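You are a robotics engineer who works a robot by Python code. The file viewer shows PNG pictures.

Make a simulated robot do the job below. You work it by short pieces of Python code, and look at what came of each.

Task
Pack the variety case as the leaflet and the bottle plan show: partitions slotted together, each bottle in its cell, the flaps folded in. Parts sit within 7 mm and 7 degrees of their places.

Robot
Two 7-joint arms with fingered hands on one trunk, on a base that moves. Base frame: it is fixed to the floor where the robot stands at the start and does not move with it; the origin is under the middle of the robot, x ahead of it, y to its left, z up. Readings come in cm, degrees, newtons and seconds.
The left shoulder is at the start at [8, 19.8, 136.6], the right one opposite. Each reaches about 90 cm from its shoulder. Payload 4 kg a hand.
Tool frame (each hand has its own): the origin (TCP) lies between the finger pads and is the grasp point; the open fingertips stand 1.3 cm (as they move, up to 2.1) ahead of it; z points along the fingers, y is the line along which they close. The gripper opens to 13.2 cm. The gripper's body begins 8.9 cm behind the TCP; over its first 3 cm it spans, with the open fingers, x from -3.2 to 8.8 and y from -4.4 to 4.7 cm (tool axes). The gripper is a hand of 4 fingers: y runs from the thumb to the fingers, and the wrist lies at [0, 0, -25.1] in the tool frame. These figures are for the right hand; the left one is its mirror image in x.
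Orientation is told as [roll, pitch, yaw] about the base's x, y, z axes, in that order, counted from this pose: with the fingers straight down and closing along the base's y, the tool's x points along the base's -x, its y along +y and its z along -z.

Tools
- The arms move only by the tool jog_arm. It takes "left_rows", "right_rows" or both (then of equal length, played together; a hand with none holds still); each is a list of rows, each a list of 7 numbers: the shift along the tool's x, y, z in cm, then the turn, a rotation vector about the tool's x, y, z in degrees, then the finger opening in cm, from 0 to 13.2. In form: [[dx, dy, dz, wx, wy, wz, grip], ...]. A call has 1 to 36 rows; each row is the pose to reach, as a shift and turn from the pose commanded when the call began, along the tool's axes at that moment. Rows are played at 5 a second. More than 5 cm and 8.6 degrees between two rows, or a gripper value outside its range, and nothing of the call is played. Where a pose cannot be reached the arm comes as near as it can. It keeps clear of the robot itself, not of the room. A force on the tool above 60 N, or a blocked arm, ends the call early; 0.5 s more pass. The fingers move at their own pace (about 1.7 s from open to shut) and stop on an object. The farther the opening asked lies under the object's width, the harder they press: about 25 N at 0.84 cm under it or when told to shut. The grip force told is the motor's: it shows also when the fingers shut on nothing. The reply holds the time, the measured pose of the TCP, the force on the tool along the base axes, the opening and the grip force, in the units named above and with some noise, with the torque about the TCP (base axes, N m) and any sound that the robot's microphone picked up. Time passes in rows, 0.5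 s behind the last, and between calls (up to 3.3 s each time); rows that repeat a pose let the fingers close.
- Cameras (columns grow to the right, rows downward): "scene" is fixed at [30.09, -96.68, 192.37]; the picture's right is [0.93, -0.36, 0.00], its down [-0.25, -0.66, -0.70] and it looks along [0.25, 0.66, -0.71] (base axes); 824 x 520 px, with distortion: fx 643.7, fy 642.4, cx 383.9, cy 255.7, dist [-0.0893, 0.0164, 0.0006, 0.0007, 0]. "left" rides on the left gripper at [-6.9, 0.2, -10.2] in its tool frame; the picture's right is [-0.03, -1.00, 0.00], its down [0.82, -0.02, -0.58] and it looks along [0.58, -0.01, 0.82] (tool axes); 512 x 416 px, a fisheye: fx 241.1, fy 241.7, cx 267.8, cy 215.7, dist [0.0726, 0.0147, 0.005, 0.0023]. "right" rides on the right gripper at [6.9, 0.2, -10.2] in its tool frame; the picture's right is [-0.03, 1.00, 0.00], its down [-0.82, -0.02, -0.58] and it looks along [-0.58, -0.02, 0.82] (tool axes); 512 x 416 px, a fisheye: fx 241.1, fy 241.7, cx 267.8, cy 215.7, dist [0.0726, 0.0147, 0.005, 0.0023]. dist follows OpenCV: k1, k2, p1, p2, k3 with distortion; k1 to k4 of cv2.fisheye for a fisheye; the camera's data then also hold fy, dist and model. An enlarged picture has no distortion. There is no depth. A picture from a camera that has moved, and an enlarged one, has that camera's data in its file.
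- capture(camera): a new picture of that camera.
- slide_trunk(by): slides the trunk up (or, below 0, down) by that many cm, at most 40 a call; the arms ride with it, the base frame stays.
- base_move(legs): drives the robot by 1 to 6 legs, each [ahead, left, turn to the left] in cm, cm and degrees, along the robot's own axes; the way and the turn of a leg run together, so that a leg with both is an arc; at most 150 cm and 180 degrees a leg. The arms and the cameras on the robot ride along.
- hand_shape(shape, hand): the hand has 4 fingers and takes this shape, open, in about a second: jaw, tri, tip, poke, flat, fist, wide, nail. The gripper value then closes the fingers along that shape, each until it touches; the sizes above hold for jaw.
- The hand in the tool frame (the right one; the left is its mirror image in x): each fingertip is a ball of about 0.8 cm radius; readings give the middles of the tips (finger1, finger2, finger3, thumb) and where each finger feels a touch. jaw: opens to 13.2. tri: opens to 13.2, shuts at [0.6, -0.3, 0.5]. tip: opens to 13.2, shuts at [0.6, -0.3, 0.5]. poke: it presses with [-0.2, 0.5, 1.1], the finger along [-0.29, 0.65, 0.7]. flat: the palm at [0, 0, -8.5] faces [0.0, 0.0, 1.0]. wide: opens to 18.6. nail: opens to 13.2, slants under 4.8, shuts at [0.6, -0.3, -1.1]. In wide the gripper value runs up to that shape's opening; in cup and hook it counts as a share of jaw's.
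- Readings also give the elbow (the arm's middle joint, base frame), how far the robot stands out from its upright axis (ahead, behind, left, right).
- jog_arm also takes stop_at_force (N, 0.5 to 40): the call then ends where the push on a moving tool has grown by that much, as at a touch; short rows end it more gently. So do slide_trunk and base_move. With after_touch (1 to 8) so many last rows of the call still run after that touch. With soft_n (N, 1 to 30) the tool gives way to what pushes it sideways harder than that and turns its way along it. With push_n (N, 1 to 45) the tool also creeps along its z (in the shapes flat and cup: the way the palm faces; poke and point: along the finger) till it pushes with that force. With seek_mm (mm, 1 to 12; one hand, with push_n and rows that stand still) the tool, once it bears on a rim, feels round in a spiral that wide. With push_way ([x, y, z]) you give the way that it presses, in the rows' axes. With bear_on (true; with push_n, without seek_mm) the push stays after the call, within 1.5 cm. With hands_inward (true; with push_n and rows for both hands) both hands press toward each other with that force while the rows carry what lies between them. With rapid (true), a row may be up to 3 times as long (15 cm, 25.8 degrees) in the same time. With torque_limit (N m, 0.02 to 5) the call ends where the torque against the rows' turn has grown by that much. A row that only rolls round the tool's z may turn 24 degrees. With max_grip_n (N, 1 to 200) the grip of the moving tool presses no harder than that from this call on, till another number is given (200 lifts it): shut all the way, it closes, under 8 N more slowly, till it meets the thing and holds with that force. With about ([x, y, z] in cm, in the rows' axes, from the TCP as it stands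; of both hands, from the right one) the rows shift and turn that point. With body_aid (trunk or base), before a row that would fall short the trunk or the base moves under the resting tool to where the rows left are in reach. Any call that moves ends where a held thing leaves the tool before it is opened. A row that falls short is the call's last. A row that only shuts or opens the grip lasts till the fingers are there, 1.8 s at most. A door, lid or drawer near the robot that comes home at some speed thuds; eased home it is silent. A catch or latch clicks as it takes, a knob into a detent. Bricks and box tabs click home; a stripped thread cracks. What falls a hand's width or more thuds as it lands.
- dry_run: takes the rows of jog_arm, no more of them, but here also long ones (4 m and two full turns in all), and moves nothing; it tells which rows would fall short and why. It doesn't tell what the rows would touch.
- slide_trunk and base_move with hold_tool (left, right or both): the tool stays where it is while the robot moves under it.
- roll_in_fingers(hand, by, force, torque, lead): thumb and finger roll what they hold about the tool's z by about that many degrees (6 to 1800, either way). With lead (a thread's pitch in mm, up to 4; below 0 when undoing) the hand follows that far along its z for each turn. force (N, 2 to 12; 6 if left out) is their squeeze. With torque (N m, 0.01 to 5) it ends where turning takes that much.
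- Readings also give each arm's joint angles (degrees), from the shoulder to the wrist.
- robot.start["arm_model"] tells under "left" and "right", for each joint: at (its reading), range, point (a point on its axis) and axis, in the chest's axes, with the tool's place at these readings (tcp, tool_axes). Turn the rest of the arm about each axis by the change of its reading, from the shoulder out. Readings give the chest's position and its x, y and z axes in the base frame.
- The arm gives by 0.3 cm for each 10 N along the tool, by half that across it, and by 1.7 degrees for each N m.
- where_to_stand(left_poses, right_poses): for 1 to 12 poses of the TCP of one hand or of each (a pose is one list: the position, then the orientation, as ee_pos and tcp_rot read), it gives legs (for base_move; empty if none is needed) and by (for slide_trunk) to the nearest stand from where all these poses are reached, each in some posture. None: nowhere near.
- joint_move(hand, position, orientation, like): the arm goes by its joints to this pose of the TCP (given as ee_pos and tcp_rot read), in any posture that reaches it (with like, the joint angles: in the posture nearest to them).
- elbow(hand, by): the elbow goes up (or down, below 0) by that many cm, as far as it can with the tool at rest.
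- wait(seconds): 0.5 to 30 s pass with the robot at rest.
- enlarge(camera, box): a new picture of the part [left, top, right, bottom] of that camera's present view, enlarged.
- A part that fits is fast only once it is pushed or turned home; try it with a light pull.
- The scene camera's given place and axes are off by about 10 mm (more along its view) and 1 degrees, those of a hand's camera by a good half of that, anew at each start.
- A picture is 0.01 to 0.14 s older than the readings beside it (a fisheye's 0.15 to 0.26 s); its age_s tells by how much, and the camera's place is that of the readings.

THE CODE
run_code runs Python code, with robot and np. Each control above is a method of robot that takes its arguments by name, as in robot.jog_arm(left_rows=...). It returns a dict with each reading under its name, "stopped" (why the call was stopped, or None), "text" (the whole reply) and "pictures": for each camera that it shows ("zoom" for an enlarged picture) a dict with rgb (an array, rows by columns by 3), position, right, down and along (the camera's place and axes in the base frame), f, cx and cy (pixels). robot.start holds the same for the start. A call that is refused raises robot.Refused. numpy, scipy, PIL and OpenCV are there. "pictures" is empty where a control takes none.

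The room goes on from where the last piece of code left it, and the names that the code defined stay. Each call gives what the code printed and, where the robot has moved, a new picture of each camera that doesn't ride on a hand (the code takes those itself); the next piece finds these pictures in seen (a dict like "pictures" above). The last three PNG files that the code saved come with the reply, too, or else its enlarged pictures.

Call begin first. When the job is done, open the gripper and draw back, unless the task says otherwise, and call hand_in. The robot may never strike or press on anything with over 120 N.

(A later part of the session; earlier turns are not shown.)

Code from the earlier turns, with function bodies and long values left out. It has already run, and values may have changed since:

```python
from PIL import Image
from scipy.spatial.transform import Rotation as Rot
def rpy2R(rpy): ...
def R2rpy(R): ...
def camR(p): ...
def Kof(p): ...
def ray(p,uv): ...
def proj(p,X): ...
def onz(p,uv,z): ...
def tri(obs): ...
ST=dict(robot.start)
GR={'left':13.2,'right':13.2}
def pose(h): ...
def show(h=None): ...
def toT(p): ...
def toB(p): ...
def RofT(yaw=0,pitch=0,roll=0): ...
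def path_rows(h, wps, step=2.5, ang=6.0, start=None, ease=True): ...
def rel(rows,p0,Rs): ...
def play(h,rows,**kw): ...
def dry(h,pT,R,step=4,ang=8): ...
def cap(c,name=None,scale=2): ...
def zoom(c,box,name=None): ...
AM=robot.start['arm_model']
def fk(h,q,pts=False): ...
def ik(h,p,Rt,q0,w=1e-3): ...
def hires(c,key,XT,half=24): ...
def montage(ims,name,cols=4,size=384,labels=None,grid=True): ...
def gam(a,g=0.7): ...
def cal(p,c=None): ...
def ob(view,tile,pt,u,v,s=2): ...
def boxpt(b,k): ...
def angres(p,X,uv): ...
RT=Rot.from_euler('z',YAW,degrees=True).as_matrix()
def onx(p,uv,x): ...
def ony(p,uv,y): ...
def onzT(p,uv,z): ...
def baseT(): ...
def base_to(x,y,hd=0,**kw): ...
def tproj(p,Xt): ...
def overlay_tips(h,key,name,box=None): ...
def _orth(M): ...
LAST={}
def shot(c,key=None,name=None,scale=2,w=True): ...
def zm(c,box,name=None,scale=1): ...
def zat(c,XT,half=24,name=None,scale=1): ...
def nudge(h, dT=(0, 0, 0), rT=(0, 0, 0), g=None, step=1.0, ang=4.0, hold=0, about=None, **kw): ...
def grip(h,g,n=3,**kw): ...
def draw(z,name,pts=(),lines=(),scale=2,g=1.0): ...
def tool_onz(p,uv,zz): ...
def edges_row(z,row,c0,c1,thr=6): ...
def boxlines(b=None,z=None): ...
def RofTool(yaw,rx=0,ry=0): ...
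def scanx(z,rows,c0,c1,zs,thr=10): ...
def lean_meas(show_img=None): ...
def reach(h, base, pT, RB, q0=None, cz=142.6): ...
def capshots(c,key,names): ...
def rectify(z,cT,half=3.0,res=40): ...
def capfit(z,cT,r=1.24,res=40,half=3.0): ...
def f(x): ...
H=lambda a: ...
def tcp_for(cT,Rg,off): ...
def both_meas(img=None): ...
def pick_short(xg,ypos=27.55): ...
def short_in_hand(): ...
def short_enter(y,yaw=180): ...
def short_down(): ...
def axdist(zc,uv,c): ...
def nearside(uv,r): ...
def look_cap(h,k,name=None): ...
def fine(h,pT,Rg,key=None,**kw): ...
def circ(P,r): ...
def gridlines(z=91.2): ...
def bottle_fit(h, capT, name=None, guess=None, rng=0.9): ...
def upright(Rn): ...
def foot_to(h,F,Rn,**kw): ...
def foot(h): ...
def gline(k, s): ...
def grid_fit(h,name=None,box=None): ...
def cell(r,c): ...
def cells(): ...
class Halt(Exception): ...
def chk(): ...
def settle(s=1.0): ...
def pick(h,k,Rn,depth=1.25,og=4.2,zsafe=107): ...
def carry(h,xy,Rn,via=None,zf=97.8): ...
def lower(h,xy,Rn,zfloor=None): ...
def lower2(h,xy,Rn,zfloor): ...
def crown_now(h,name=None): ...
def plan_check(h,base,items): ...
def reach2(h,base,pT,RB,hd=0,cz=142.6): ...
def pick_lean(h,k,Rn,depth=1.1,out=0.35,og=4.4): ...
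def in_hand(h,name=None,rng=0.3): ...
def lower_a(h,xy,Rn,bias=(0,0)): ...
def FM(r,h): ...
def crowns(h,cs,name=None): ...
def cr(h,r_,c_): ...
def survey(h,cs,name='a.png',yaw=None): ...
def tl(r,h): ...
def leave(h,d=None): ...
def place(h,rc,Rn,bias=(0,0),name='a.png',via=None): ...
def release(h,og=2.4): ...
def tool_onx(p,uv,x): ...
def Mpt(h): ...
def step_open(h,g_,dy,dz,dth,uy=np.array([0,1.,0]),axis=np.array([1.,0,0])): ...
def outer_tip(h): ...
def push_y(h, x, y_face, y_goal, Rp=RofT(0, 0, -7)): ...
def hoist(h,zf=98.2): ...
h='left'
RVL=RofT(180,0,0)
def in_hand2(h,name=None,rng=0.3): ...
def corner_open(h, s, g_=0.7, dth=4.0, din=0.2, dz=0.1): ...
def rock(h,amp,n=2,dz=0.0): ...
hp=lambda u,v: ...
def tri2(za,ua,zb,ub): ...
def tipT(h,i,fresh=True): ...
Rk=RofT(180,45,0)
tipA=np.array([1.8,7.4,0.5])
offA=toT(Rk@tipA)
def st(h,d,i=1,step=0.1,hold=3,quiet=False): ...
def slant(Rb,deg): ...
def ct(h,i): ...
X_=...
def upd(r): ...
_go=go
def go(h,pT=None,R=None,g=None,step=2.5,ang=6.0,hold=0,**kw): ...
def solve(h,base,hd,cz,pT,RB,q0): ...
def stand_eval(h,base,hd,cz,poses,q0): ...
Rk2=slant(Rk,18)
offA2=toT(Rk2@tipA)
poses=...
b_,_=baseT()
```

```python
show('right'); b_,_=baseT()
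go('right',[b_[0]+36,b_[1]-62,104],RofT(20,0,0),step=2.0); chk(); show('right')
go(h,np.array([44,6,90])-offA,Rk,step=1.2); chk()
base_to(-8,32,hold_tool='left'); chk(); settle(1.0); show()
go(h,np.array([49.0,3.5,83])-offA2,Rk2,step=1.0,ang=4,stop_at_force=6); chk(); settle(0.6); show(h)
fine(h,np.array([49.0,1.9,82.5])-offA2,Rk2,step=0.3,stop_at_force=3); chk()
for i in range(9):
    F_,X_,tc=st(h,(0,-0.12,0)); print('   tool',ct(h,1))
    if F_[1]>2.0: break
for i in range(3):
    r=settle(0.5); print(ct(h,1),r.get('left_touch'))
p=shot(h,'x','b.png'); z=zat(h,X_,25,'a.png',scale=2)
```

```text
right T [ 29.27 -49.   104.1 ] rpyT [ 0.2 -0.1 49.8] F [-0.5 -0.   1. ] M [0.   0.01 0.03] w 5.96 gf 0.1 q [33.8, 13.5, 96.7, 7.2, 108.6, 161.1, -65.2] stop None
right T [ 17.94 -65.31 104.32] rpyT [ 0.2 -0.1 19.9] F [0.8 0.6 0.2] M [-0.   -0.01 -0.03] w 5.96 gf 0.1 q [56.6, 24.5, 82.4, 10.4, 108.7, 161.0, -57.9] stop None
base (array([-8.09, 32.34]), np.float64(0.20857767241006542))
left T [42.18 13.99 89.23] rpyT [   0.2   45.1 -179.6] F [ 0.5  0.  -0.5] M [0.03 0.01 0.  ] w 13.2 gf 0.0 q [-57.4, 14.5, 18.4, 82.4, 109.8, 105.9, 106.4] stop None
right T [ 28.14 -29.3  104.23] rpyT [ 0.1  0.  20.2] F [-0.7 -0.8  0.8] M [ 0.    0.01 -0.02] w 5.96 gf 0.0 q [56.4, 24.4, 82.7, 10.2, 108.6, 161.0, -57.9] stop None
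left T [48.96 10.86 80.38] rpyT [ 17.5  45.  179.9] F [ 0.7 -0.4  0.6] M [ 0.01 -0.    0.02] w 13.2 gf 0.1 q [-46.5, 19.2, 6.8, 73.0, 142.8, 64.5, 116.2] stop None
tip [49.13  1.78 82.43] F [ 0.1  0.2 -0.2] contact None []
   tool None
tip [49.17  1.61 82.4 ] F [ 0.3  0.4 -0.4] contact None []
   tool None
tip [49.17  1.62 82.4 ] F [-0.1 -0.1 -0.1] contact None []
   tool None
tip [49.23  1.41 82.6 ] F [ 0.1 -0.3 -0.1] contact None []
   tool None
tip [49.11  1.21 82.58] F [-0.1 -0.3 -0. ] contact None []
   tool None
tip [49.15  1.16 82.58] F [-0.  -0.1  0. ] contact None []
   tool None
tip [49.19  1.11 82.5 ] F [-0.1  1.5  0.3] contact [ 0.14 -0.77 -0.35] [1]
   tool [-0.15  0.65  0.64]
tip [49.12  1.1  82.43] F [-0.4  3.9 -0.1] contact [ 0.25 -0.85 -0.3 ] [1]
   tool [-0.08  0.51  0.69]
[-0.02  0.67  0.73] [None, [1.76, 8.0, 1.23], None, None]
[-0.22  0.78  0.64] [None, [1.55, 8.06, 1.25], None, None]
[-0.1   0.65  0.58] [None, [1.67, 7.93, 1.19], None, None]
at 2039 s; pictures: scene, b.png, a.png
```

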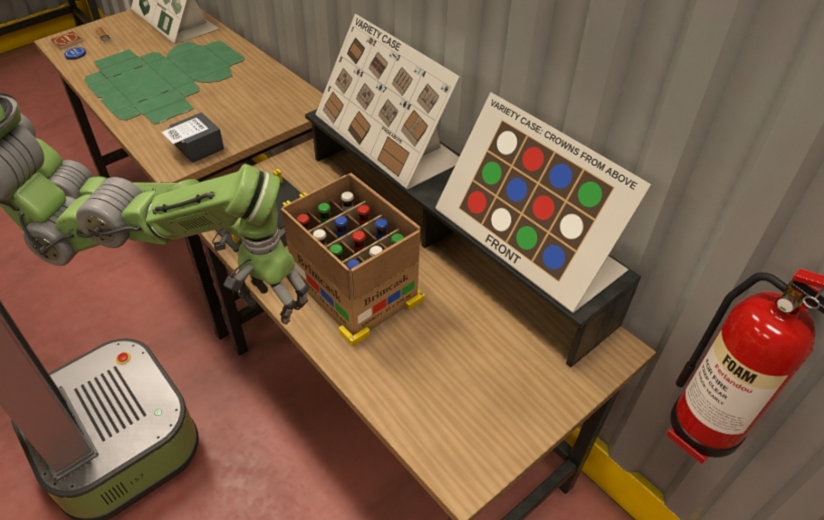

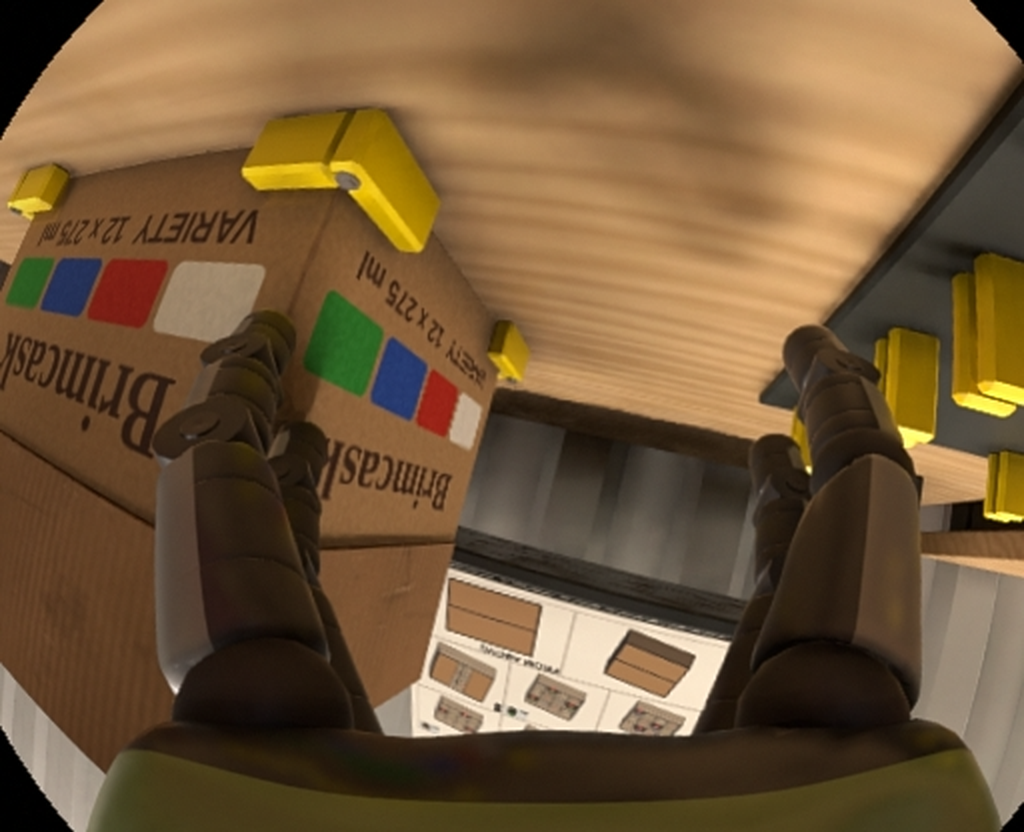

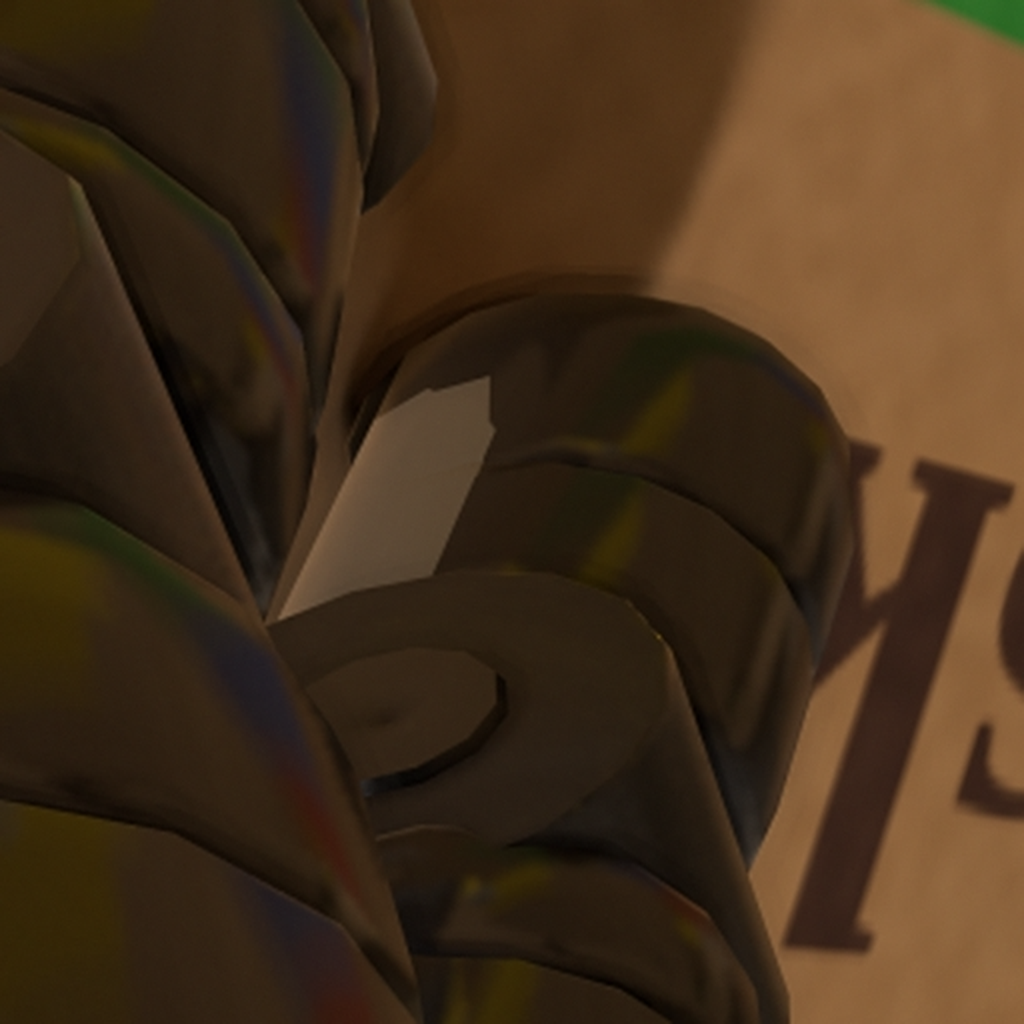

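```python
nudge(h,(0,1.5,0),step=0.3)
Rk3=slant(RofT(180,58,0),2); offA3=toT(Rk3@tipA)
e,w,Q=stand_eval('left',(-8,32),0,128.3,[(np.array([47,1.3,87])-offA3,Rk3)]+[(np.array([49.8,0.5+8.3*np.sin(np.radians(a)),95.5-8.3*np.cos(np.radians(a))])-offA3,Rk3) for a in (5,45,90,135,180,230)],ST['left_joint angles']); print(e,w,Q)
go(h,np.array([46.0,3.0,86.8])-offA3,Rk3,step=0.8,ang=3,stop_at_force=5); chk(); settle(0.6); show(h)
fine(h,np.array([47.15,1.6,86.8])-offA3,Rk3,step=0.2,stop_at_force=3); chk()
for i in range(10):
    F_,X_,tc=st(h,(0,-0.1,0)); 
    if F_[1]>1.0: break
print(ct(h,1))
for i in range(6):
    F_,X_,tc=st(h,(0.1,0,0)); print('   tool',ct(h,1))
    if F_[0]<-4.5: break
p=shot(h,'x','b.png'); z=zat(h,X_,25,'a.png',scale=2)
```

```text
0.00020348629431546676 34.571508399651464 [array([-60.,  25.,   4.,  66., 107.,  77., 137.]), array([-57.,  29.,   2.,  62., 108.,  74., 137.]), array([-54.,  18.,   8.,  76., 112.,  78., 126.]), array([-52.,  13.,  15.,  85., 113.,  86., 113.]), array([-54.,  18.,  18.,  84., 109.,  94., 106.]), array([-57.,  29.,  16.,  73., 106.,  96., 109.]), array([-61.,  42.,   7.,  57., 105.,  88., 124.])]
left T [44.88 10.37 85.32] rpyT [  2.   58.4 179.9] F [0.2 0.6 0.6] M [-0.03  0.    0.01] w 13.19 gf 0.1 q [-60.1, 19.6, 8.0, 72.9, 106.4, 81.8, 130.4] stop None
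tip [47.03  1.46 87.01] F [ 0.1 -0.4  0.1] contact None []
tip [47.02  1.38 86.81] F [ 0.1 -0.2 -0.2] contact None []
tip [47.01  1.27 86.82] F [ 0.  -0.3  0.1] contact None []
tip [46.99  1.12 86.74] F [ 0.2 -0.1  0.2] contact None []
tip [47.01  1.06 86.78] F [-0.  -0.4 -0.1] contact None []
tip [46.91  0.97 86.82] F [ 0.3  0.1 -0.1] contact [ 0.77 -0.65  0.05] [1]
tip [47.13  1.08 86.83] F [-0.   1.4  0.2] contact [ 0.53 -0.82  0.05] [1]
[0.45 0.71 0.47]
tip [47.15  1.1  86.82] F [-1.4  3.4  0.2] contact [ 0.64 -0.75  0.18] [1]
   tool [0.31 0.74 0.5 ]
tip [47.14  0.99 86.78] F [-1.2  3.8  0.2] contact [ 0.56 -0.72  0.14] [1]
   tool [0.55 0.66 0.33]
tip [47.26  1.02 86.65] F [-2.8  5.6  0.5] contact [ 0.54 -0.76 -0.08] [1]
   tool [0.22 0.77 0.52]
tip [47.34  0.99 86.69] F [-2.1  5.8 -0.5] contact [ 0.43 -0.76  0.35] [1]
   tool [0.15 0.68 0.51]
tip [47.3   1.01 86.76] F [-2.7  6.2  0.1] contact [ 0.54 -0.7   0.08] [1]
   tool [0.38 0.67 0.41]
tip [47.28  0.99 86.76] F [-3.3  6.6 -0.5] contact [ 0.49 -0.7   0.13] [1]
   tool [0.43 0.71 0.38]
at 2069 s; pictures: scene, b.png, a.png
```

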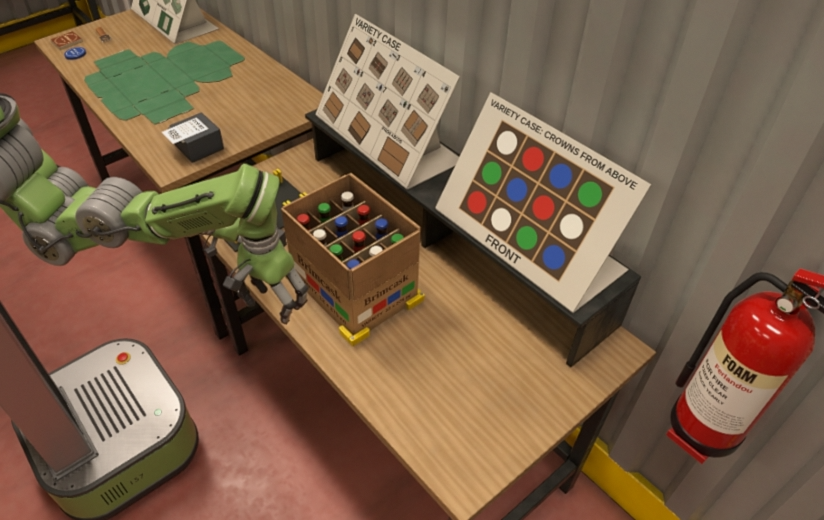

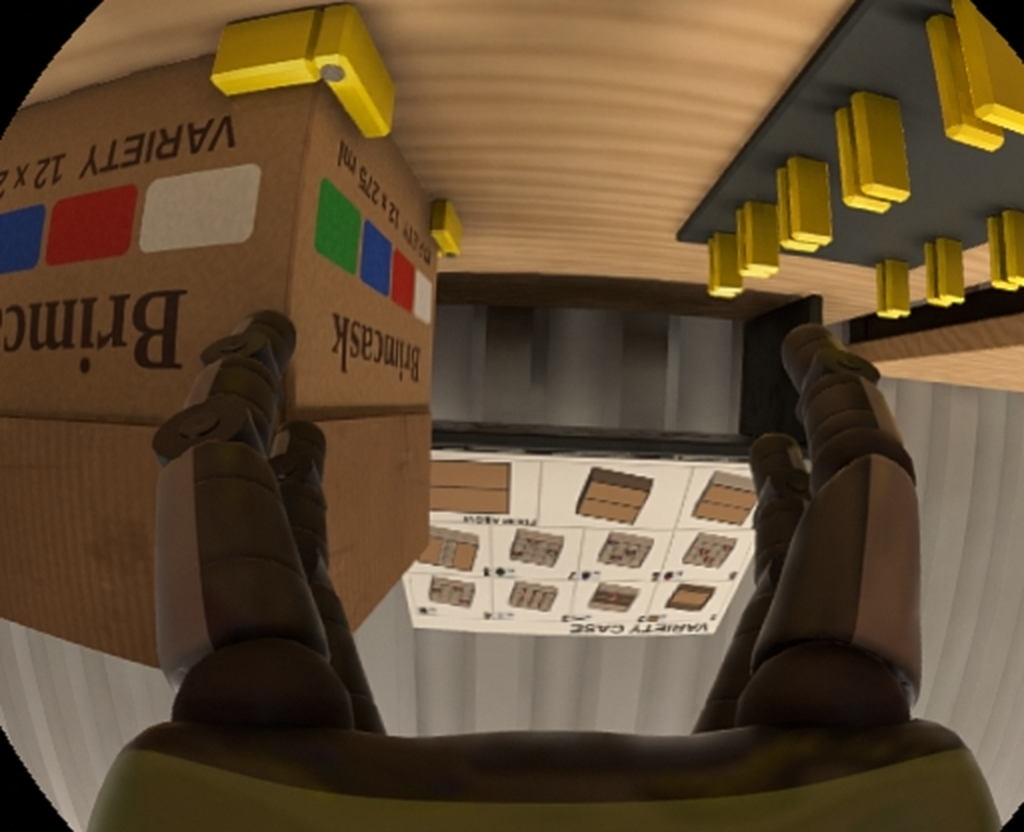

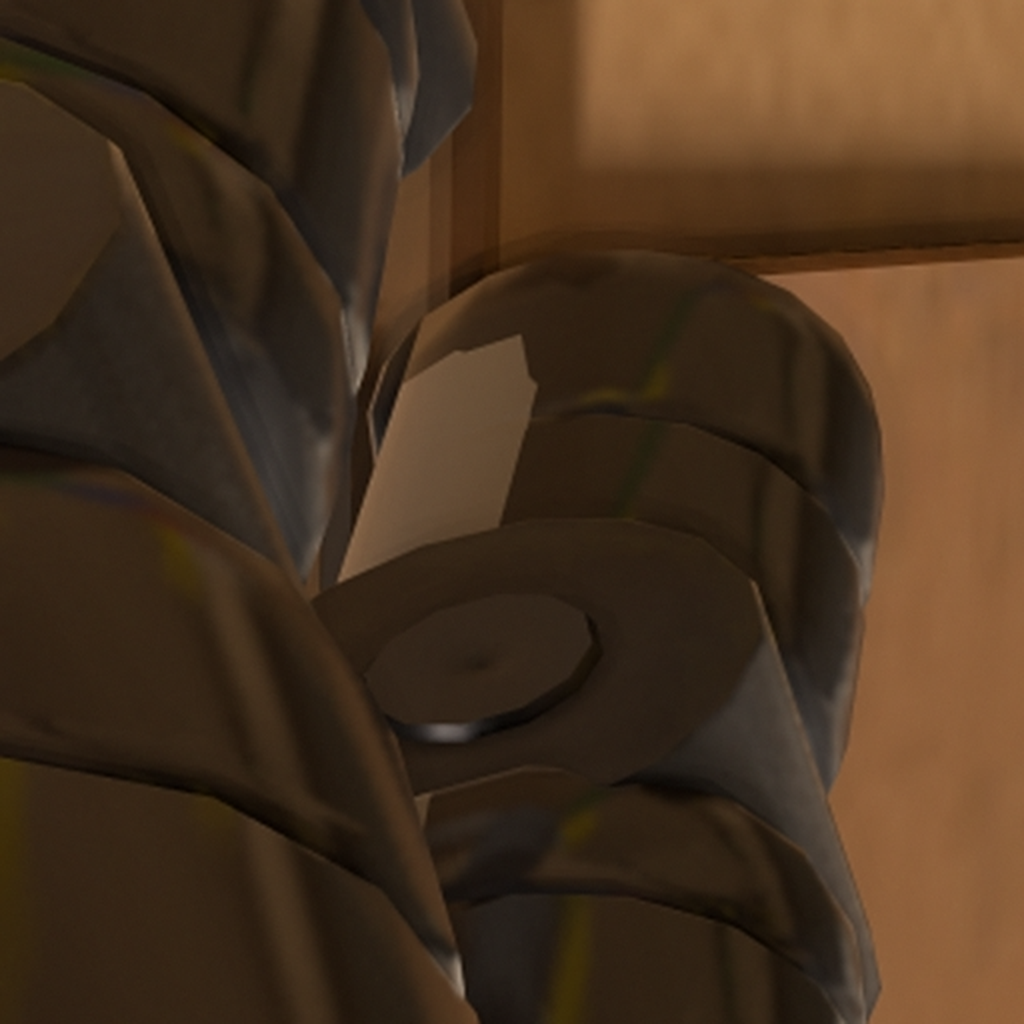

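```python
F_,X_,tc=st(h,(0.05,0.15,0)); print('   tool',ct(h,1))
for i in range(6):
    F_,X_,tc=st(h,(0.1,0.03,0)); print('   tool',ct(h,1))
    if F_[0]<-6: break
p=shot(h,'x','b.png'); z=zat(h,X_,25,'a.png',scale=2)
```

```text
tip [47.62  1.01 86.7 ] F [-2.1  5.7 -0.7] contact [ 0.21 -0.73  0.07] [1]
   tool [0.18 0.7  0.26]
tip [47.46  1.05 86.78] F [-3.6  4.7 -0.8] contact [ 0.37 -0.74  0.04] [1]
   tool [0.2  0.76 0.3 ]
tip [47.58  1.2  86.76] F [-5.1  4.1  0.2] contact [ 0.52 -0.75  0.03] [1]
   tool [0.14 0.75 0.26]
tip [47.73  1.13 86.82] F [-6.6  3.4 -0.8] contact [ 0.41 -0.71 -0.01] [1]
   tool [0.29 0.48 0.37]
at 2077 s; pictures: scene, b.png, a.png
```

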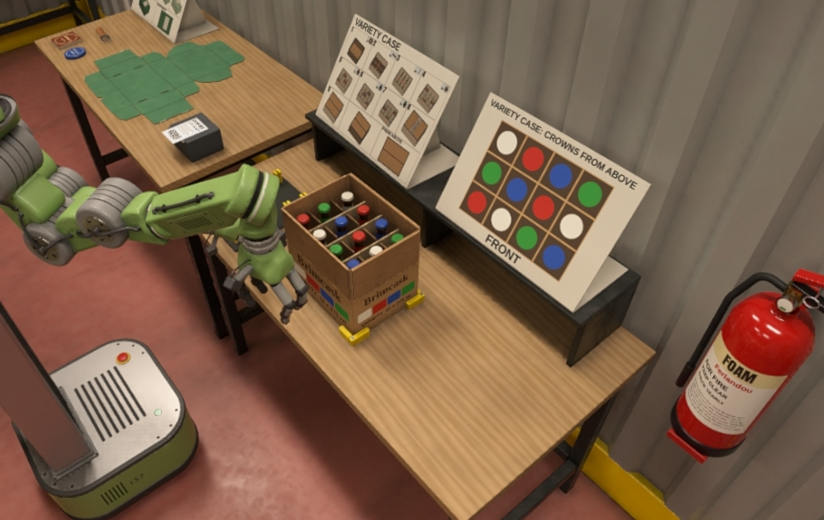

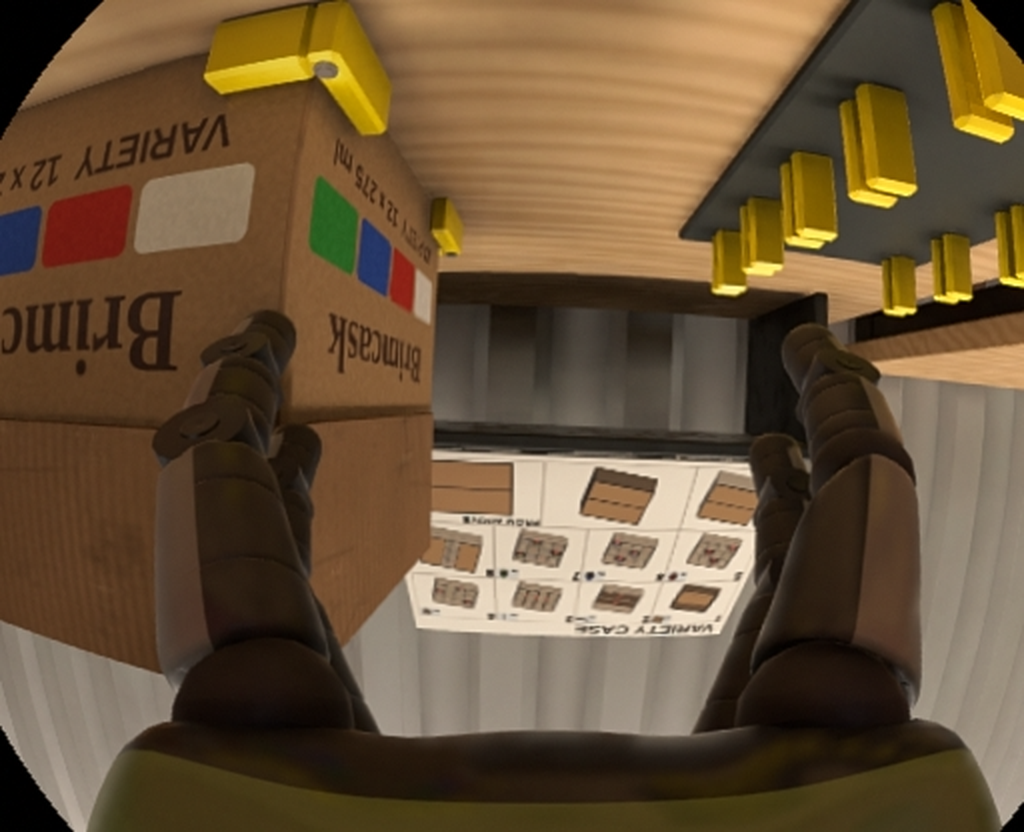

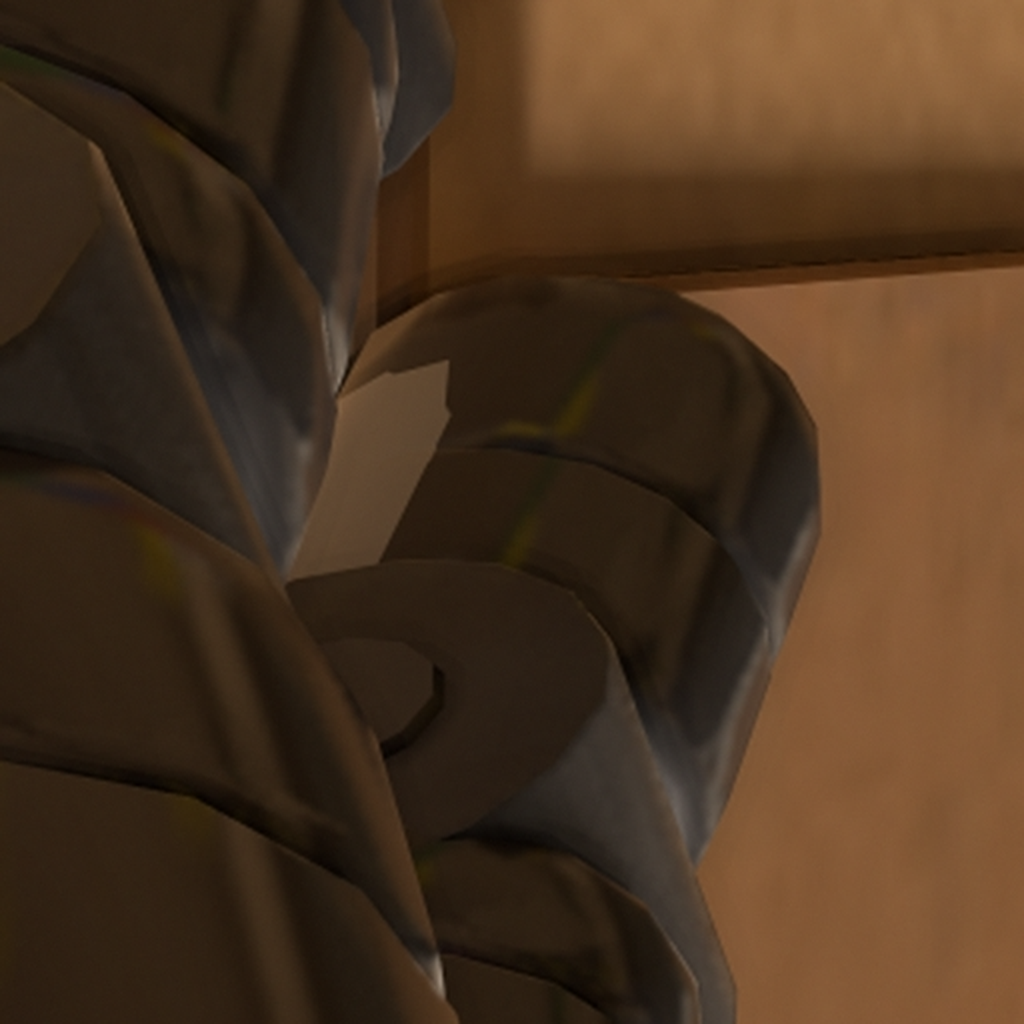

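```python
for dy in (0.2,0.2,0.3,0.4,0.5):
    F_,X_,tc=st(h,(0.0,dy,dy*0.08)); print('   tool',ct(h,1))
    if tc is None: break
p=shot(h,'x','b.png'); z=zat(h,X_,45,'a.png',scale=2)
```

```text
tip [47.73  1.2  86.86] F [-4.3  0.6 -1.2] contact [ 0.49 -0.64  0.01] [1]
   tool [0.36 0.57 0.46]
tip [47.65  1.45 86.73] F [-4.5 -0.3 -0.3] contact [ 0.64 -0.69  0.05] [1]
   tool [0.43 0.48 0.61]
tip [47.62  1.73 86.7 ] F [-5.7 -0.3 -1.4] contact [ 0.56 -0.51  0.14] [1]
   tool [0.35 0.44 0.49]
tip [47.61  2.11 86.81] F [-5.1 -0.3 -1.1] contact [ 0.64 -0.54  0.07] [1]
   tool [0.44 0.6  0.47]
tip [47.74  2.81 86.9 ] F [-3.9 -0.4 -0.3] contact [ 0.6  -0.67  0.15] [1]
   tool [0.41 0.57 0.45]
at 2088 s; pictures: scene, b.png, a.png
```

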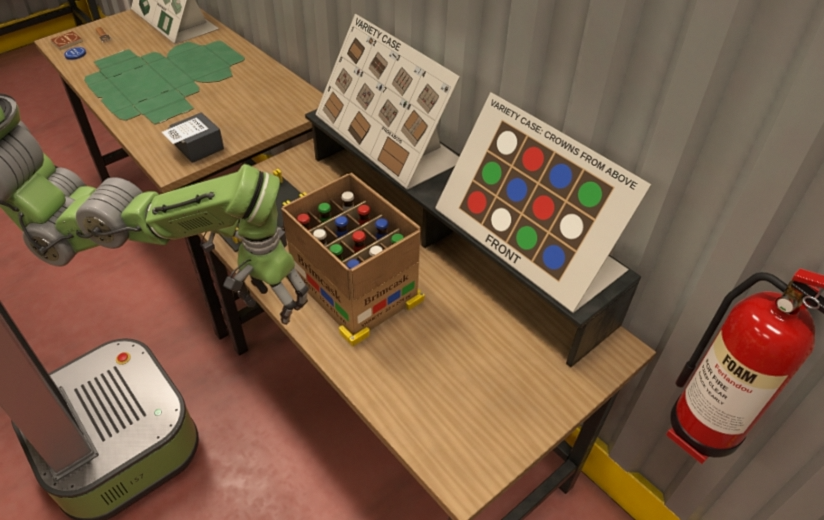

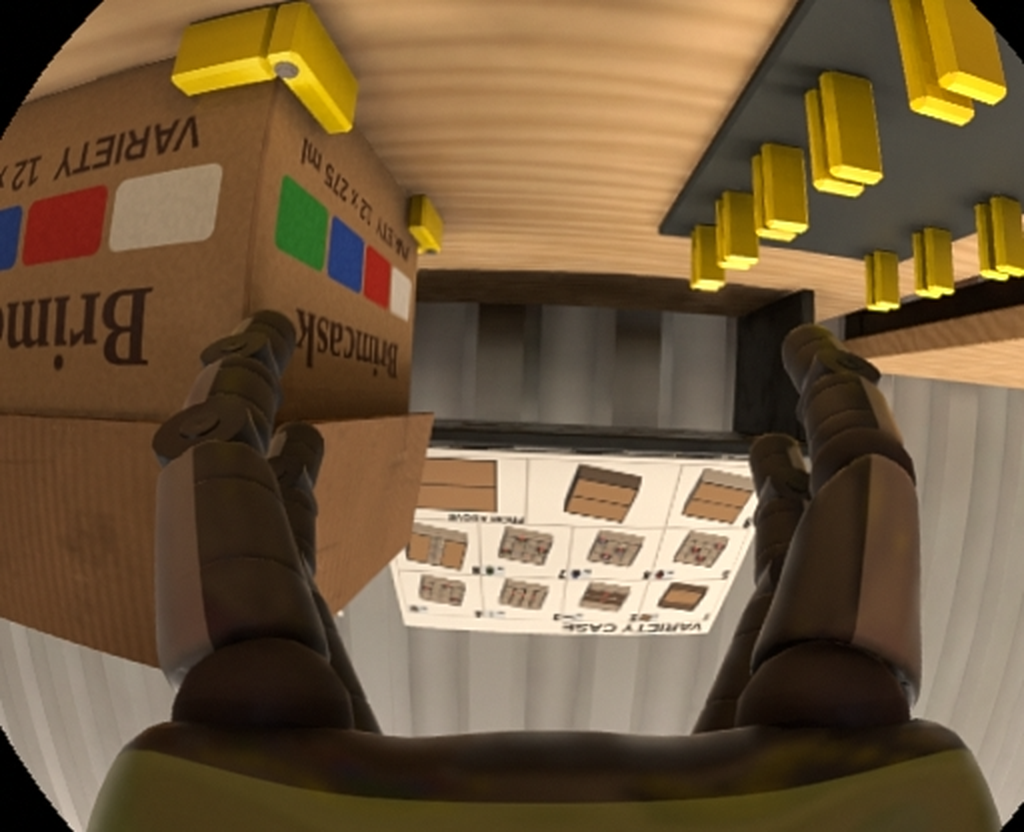

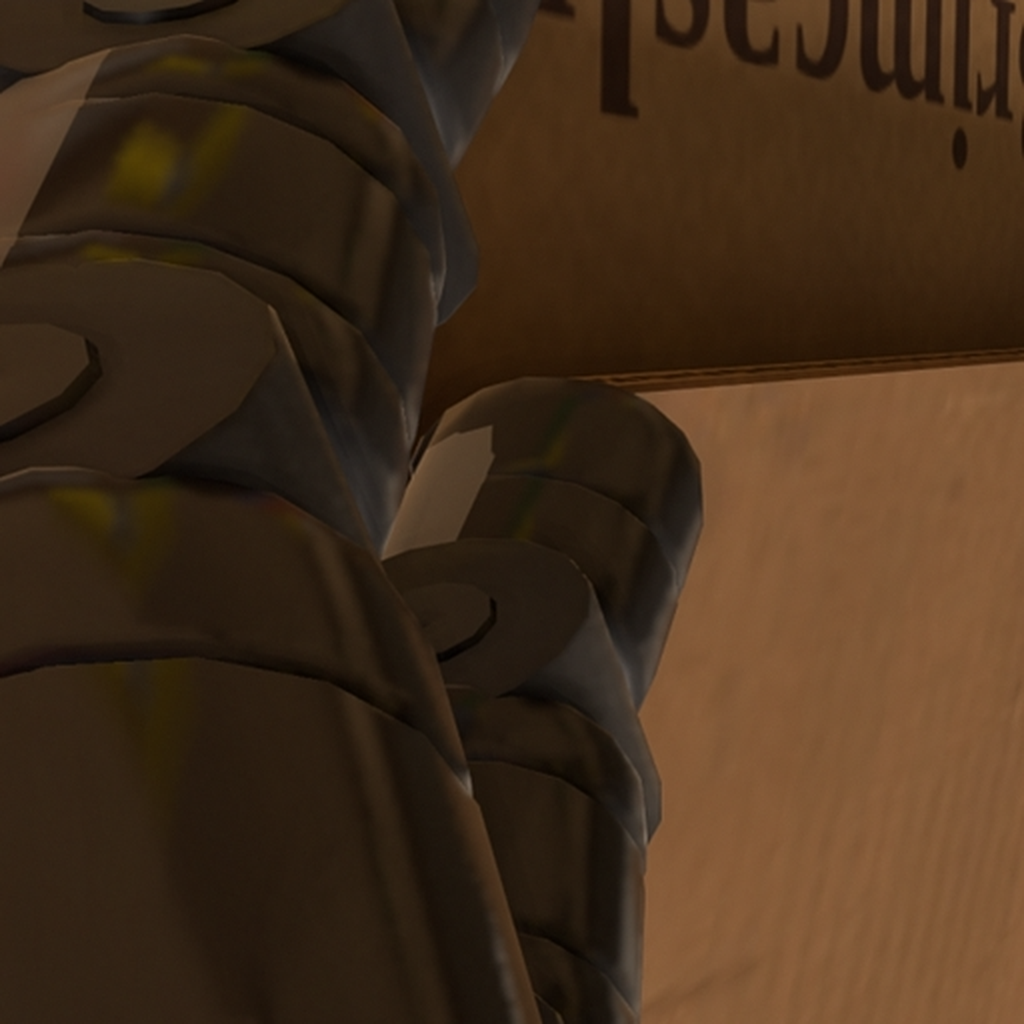

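```python
F_,X_,tc=st(h,(0.03,0.7,0.17),step=0.15)
F_,X_,tc=st(h,(0.03,0.8,0.27),step=0.15)
p=shot(h); i1=p['rgb']
F_,X_,tc=st(h,(-0.8,0,0),step=0.1)
r=settle(2.0); p=shot(h,'x'); Image.fromarray(np.hstack([i1,p['rgb']])).resize((1536,624)).save('b.png')
```

```text
tip [47.74  3.32 87.05] F [-3.4  0.4 -0.5] contact [ 0.61 -0.61  0.05] [1]
tip [47.7   4.18 87.37] F [-3.6 -0.5 -0.4] contact [ 0.74 -0.51  0.03] [1]
tip [47.3   4.17 87.29] F [ 0.1  0.  -0.1] contact None []
at 2099 s; pictures: scene, b.png
```

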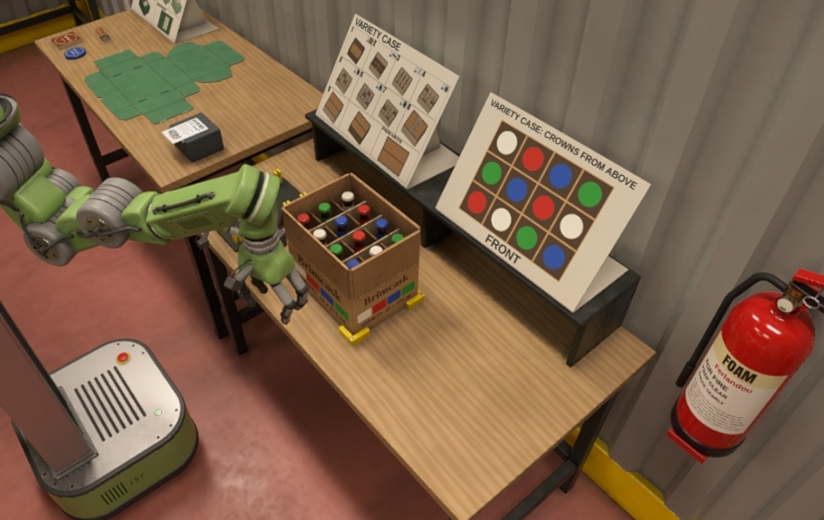

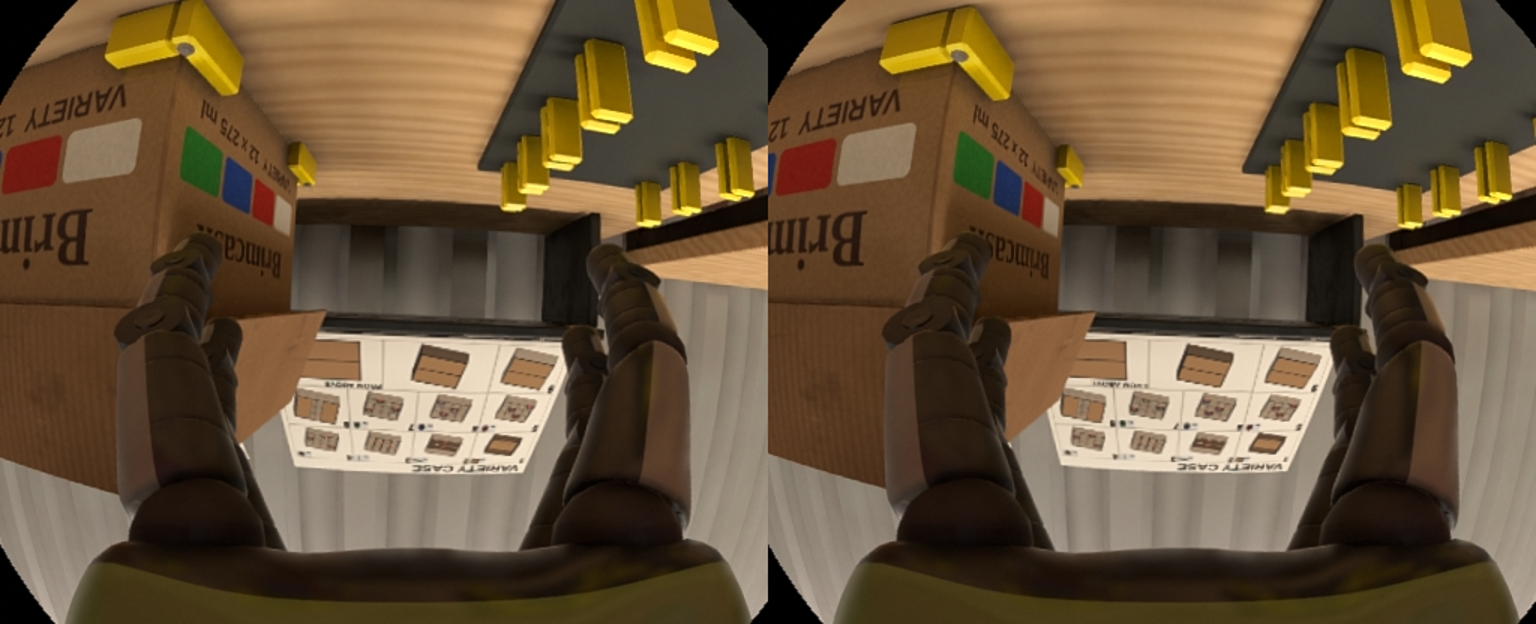

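```python
def path_T(h,pts,**kw):
    # pure translations of the hand; pts: offsets (T) from the present pose
    P,Rs=pose(h); rows=[list(map(float,np.r_[Rs.T@toB(d),0,0,0,GR[h]])) for d in pts]
    r=upd(robot.jog_arm(**{h+'_rows':rows},**kw))
    if r['stopped']: print('STOPPED:',r['stopped'])
    return r
def arc(h,i,hinge,u,rad,a0,a1,along,da=4.0,**kw):
    # fingertip i along a circle round the hinge; u: outward unit vector; along: its place on the hinge line
    X0=tipT(h,i); n=int(np.ceil(abs(a1-a0)/da)); A=np.radians(np.linspace(a0,a1,n+1)[1:])
    pts=[np.array(hinge)+np.array(along)+rad*(np.sin(a)*np.array(u)-np.cos(a)*np.array([0,0,1.]))-X0 for a in A]
    assert np.linalg.norm(pts[0])<2.5, pts[0]
    r=path_T(h,pts,**kw); print('arc to',a1,'tip',tipT(h,i).round(2),*FM(r,h)); return r
X_=tipT(h,1)
nudge(h,np.array([46.9,1.75,87.2])-X_,step=0.4,stop_at_force=3); chk()
X_=tipT(h,1); nudge(h,np.array([49.05,1.8,87.3])-X_,step=0.25,stop_at_force=3); chk()
HL=np.array([0,0.45,95.4])
arc(h,1,HL,[0,1,0],8.1,10,90,[49.05,0,0],stop_at_force=4); chk(); i1=LAST[h]['rgb']
arc(h,1,HL,[0,1,0],8.1,90,170,[49.05,0,0],stop_at_force=4); chk(); i2=LAST[h]['rgb']
Image.fromarray(np.hstack([i1,i2])).resize((1536,624)).save('b.png')
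```

```text
arc to 90 tip [48.9   8.62 95.39] [ 0.6   0.21 -0.6 ] [0.01 0.04 0.  ] [None, [2.62, 7.26, -0.61], None, None]
arc to 170 tip [ 49.1    1.96 103.55] [-0.23 -0.35 -1.  ] [0.01 0.02 0.03] None
at 2117 s; pictures: scene, b.png
```

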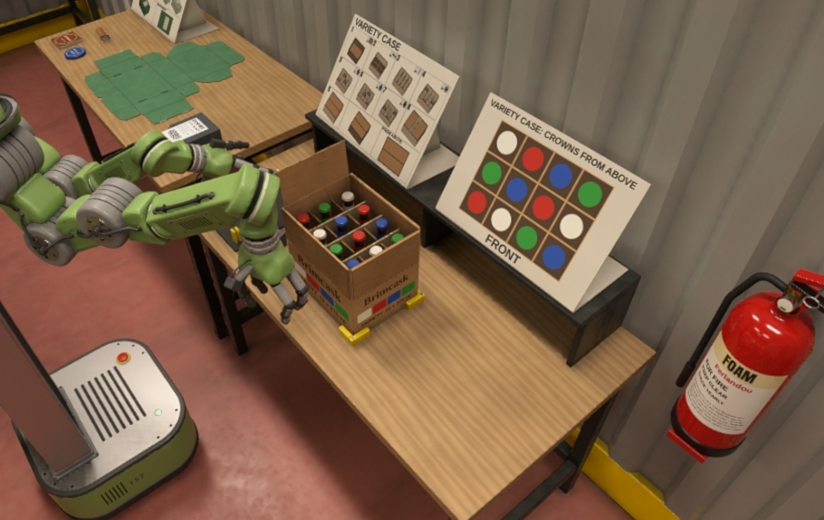

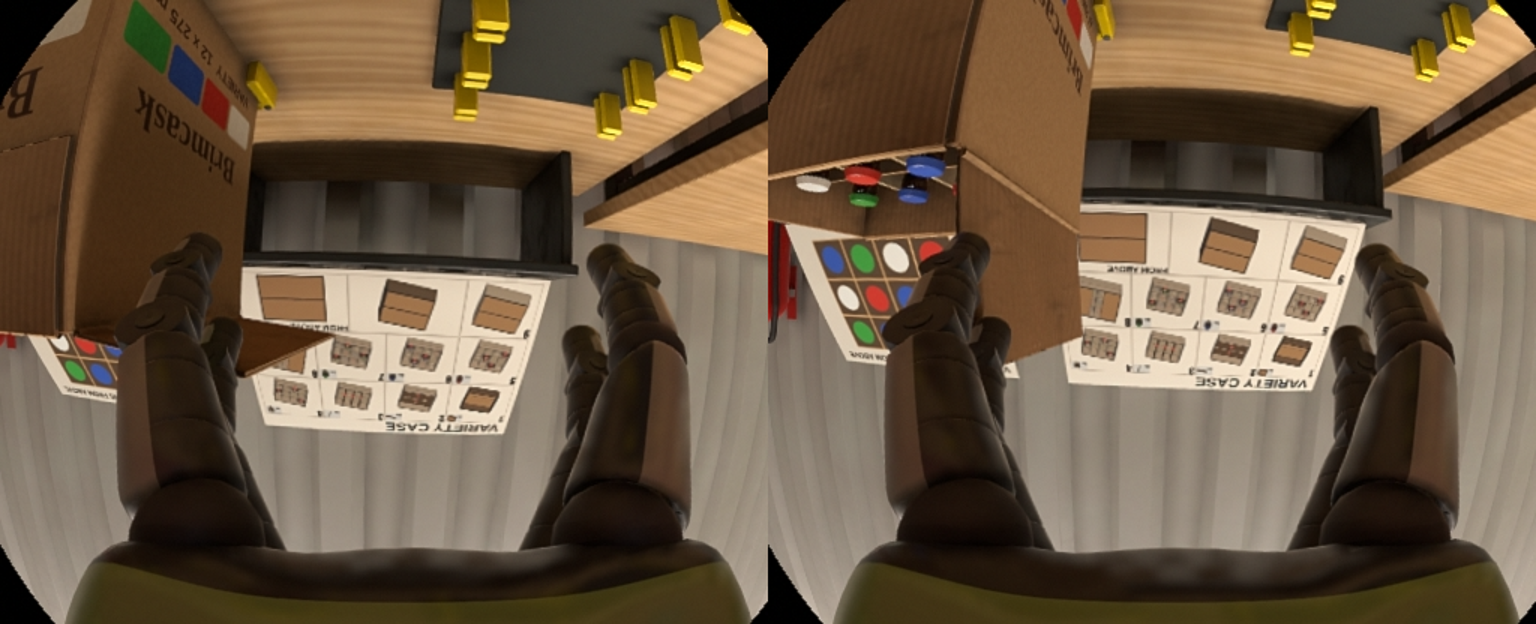

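```python
arc(h,1,HL,[0,1,0],8.1,170,222,[49.05,0,0],stop_at_force=4); chk(); i1=LAST[h]['rgb']
nudge(h,(0,2.5,3),step=0.8); 
base_to(-3,14,hold_tool='left'); chk()
offV=toT(RVL@np.array([0,7.4,0.5]))
go(h,np.array([57.4,-2.0,105])-offV,RVL,step=1.2,ang=4,stop_at_force=5); chk(); settle(0.6); show()
p=shot(h); Image.fromarray(np.hstack([i1,p['rgb']])).resize((1536,624)).save('b.png')
```

```text
arc to 222 tip [ 49.15  -5.03 101.27] [ 0.32 -0.   -1.1 ] [-0.06 -0.03  0.02] None
base (array([-3.19, 14.03]), np.float64(0.07446470233649194))
left T [ 57.45   5.45 105.57] rpyT [  0.2  -0.1 179.8] F [ 0.3 -0.3  1.6] M [ 0.    0.   -0.03] w 13.22 gf 0.1 q [-28.5, 53.6, 34.7, 26.7, 115.8, 153.0, 53.9] stop None
right T [ 32.98 -47.79 104.12] rpyT [ 0.1  0.  20.1] F [-0.1  0.3  0. ] M [ 0.01 -0.01  0.  ] w 5.96 gf 0.1 q [56.6, 20.8, 79.0, 17.6, 108.5, 161.2, -58.1] stop None
at 2132 s; pictures: scene, b.png
```

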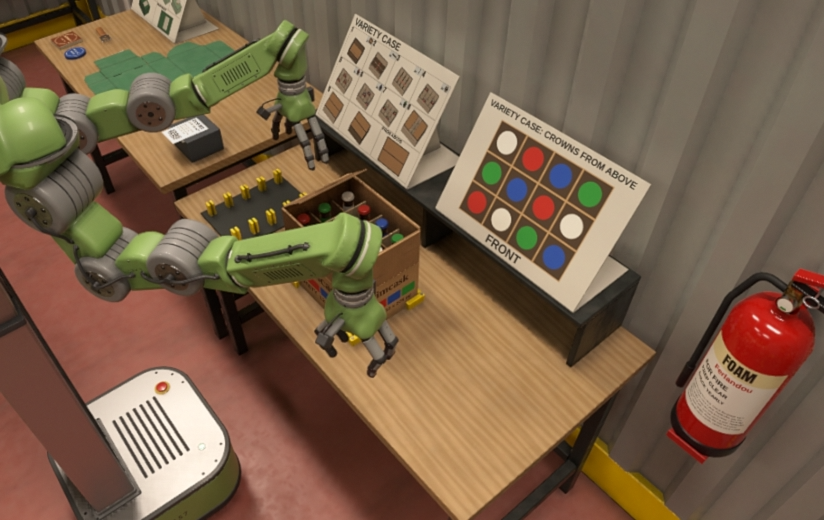

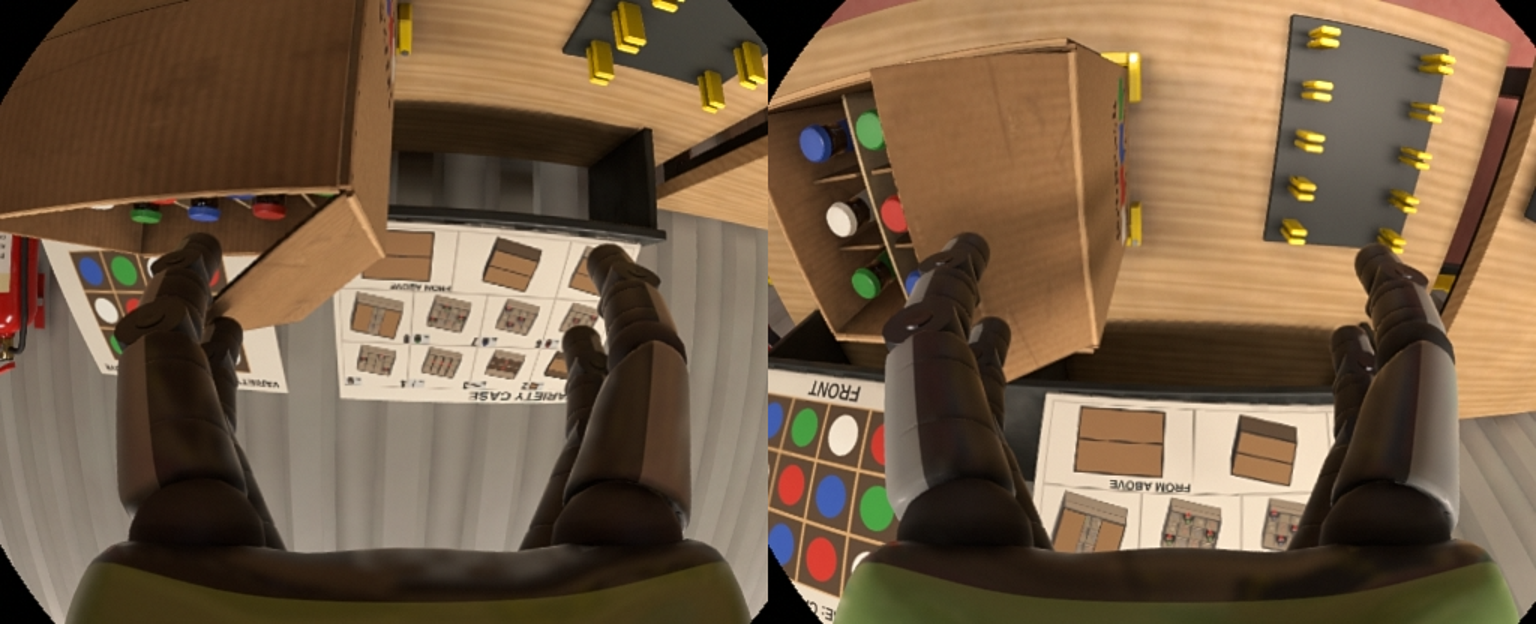

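```python
def pair(h): shot(h); return outer_tip(h)
X_=pair(h); a=np.radians(212); X1=HL+np.array([57.4,0,0])+8.0*np.array([0,np.sin(a),-np.cos(a)])
nudge(h,X1-X_,step=0.6,stop_at_force=4); chk()
arc(h,1,HL,[0,1,0],8.0,212,256,[59.2,0,0],stop_at_force=4); chk()
for i in range(4):
    F_,X_,tc=st(h,(0,-0.02,-0.22),step=0.1)
    if F_[2]>2.0: break
p=shot(h,'x','b.png')
```

```text
arc to 256 tip [59.22 -7.23 97.29] [ 0.13  0.38 -0.2 ] [-0.02 -0.02  0.  ] None
tip [59.2  -7.25 97.24] F [-0.2  0.1  0.1] contact None []
tip [59.19 -7.23 96.92] F [-0.1 -0.1  0. ] contact None []
tip [59.16 -7.29 96.72] F [0.3 0.2 0.3] contact None []
tip [59.18 -7.26 96.62] F [-0.4 -0.   0.2] contact None []
at 2147 s; pictures: scene, b.png
```

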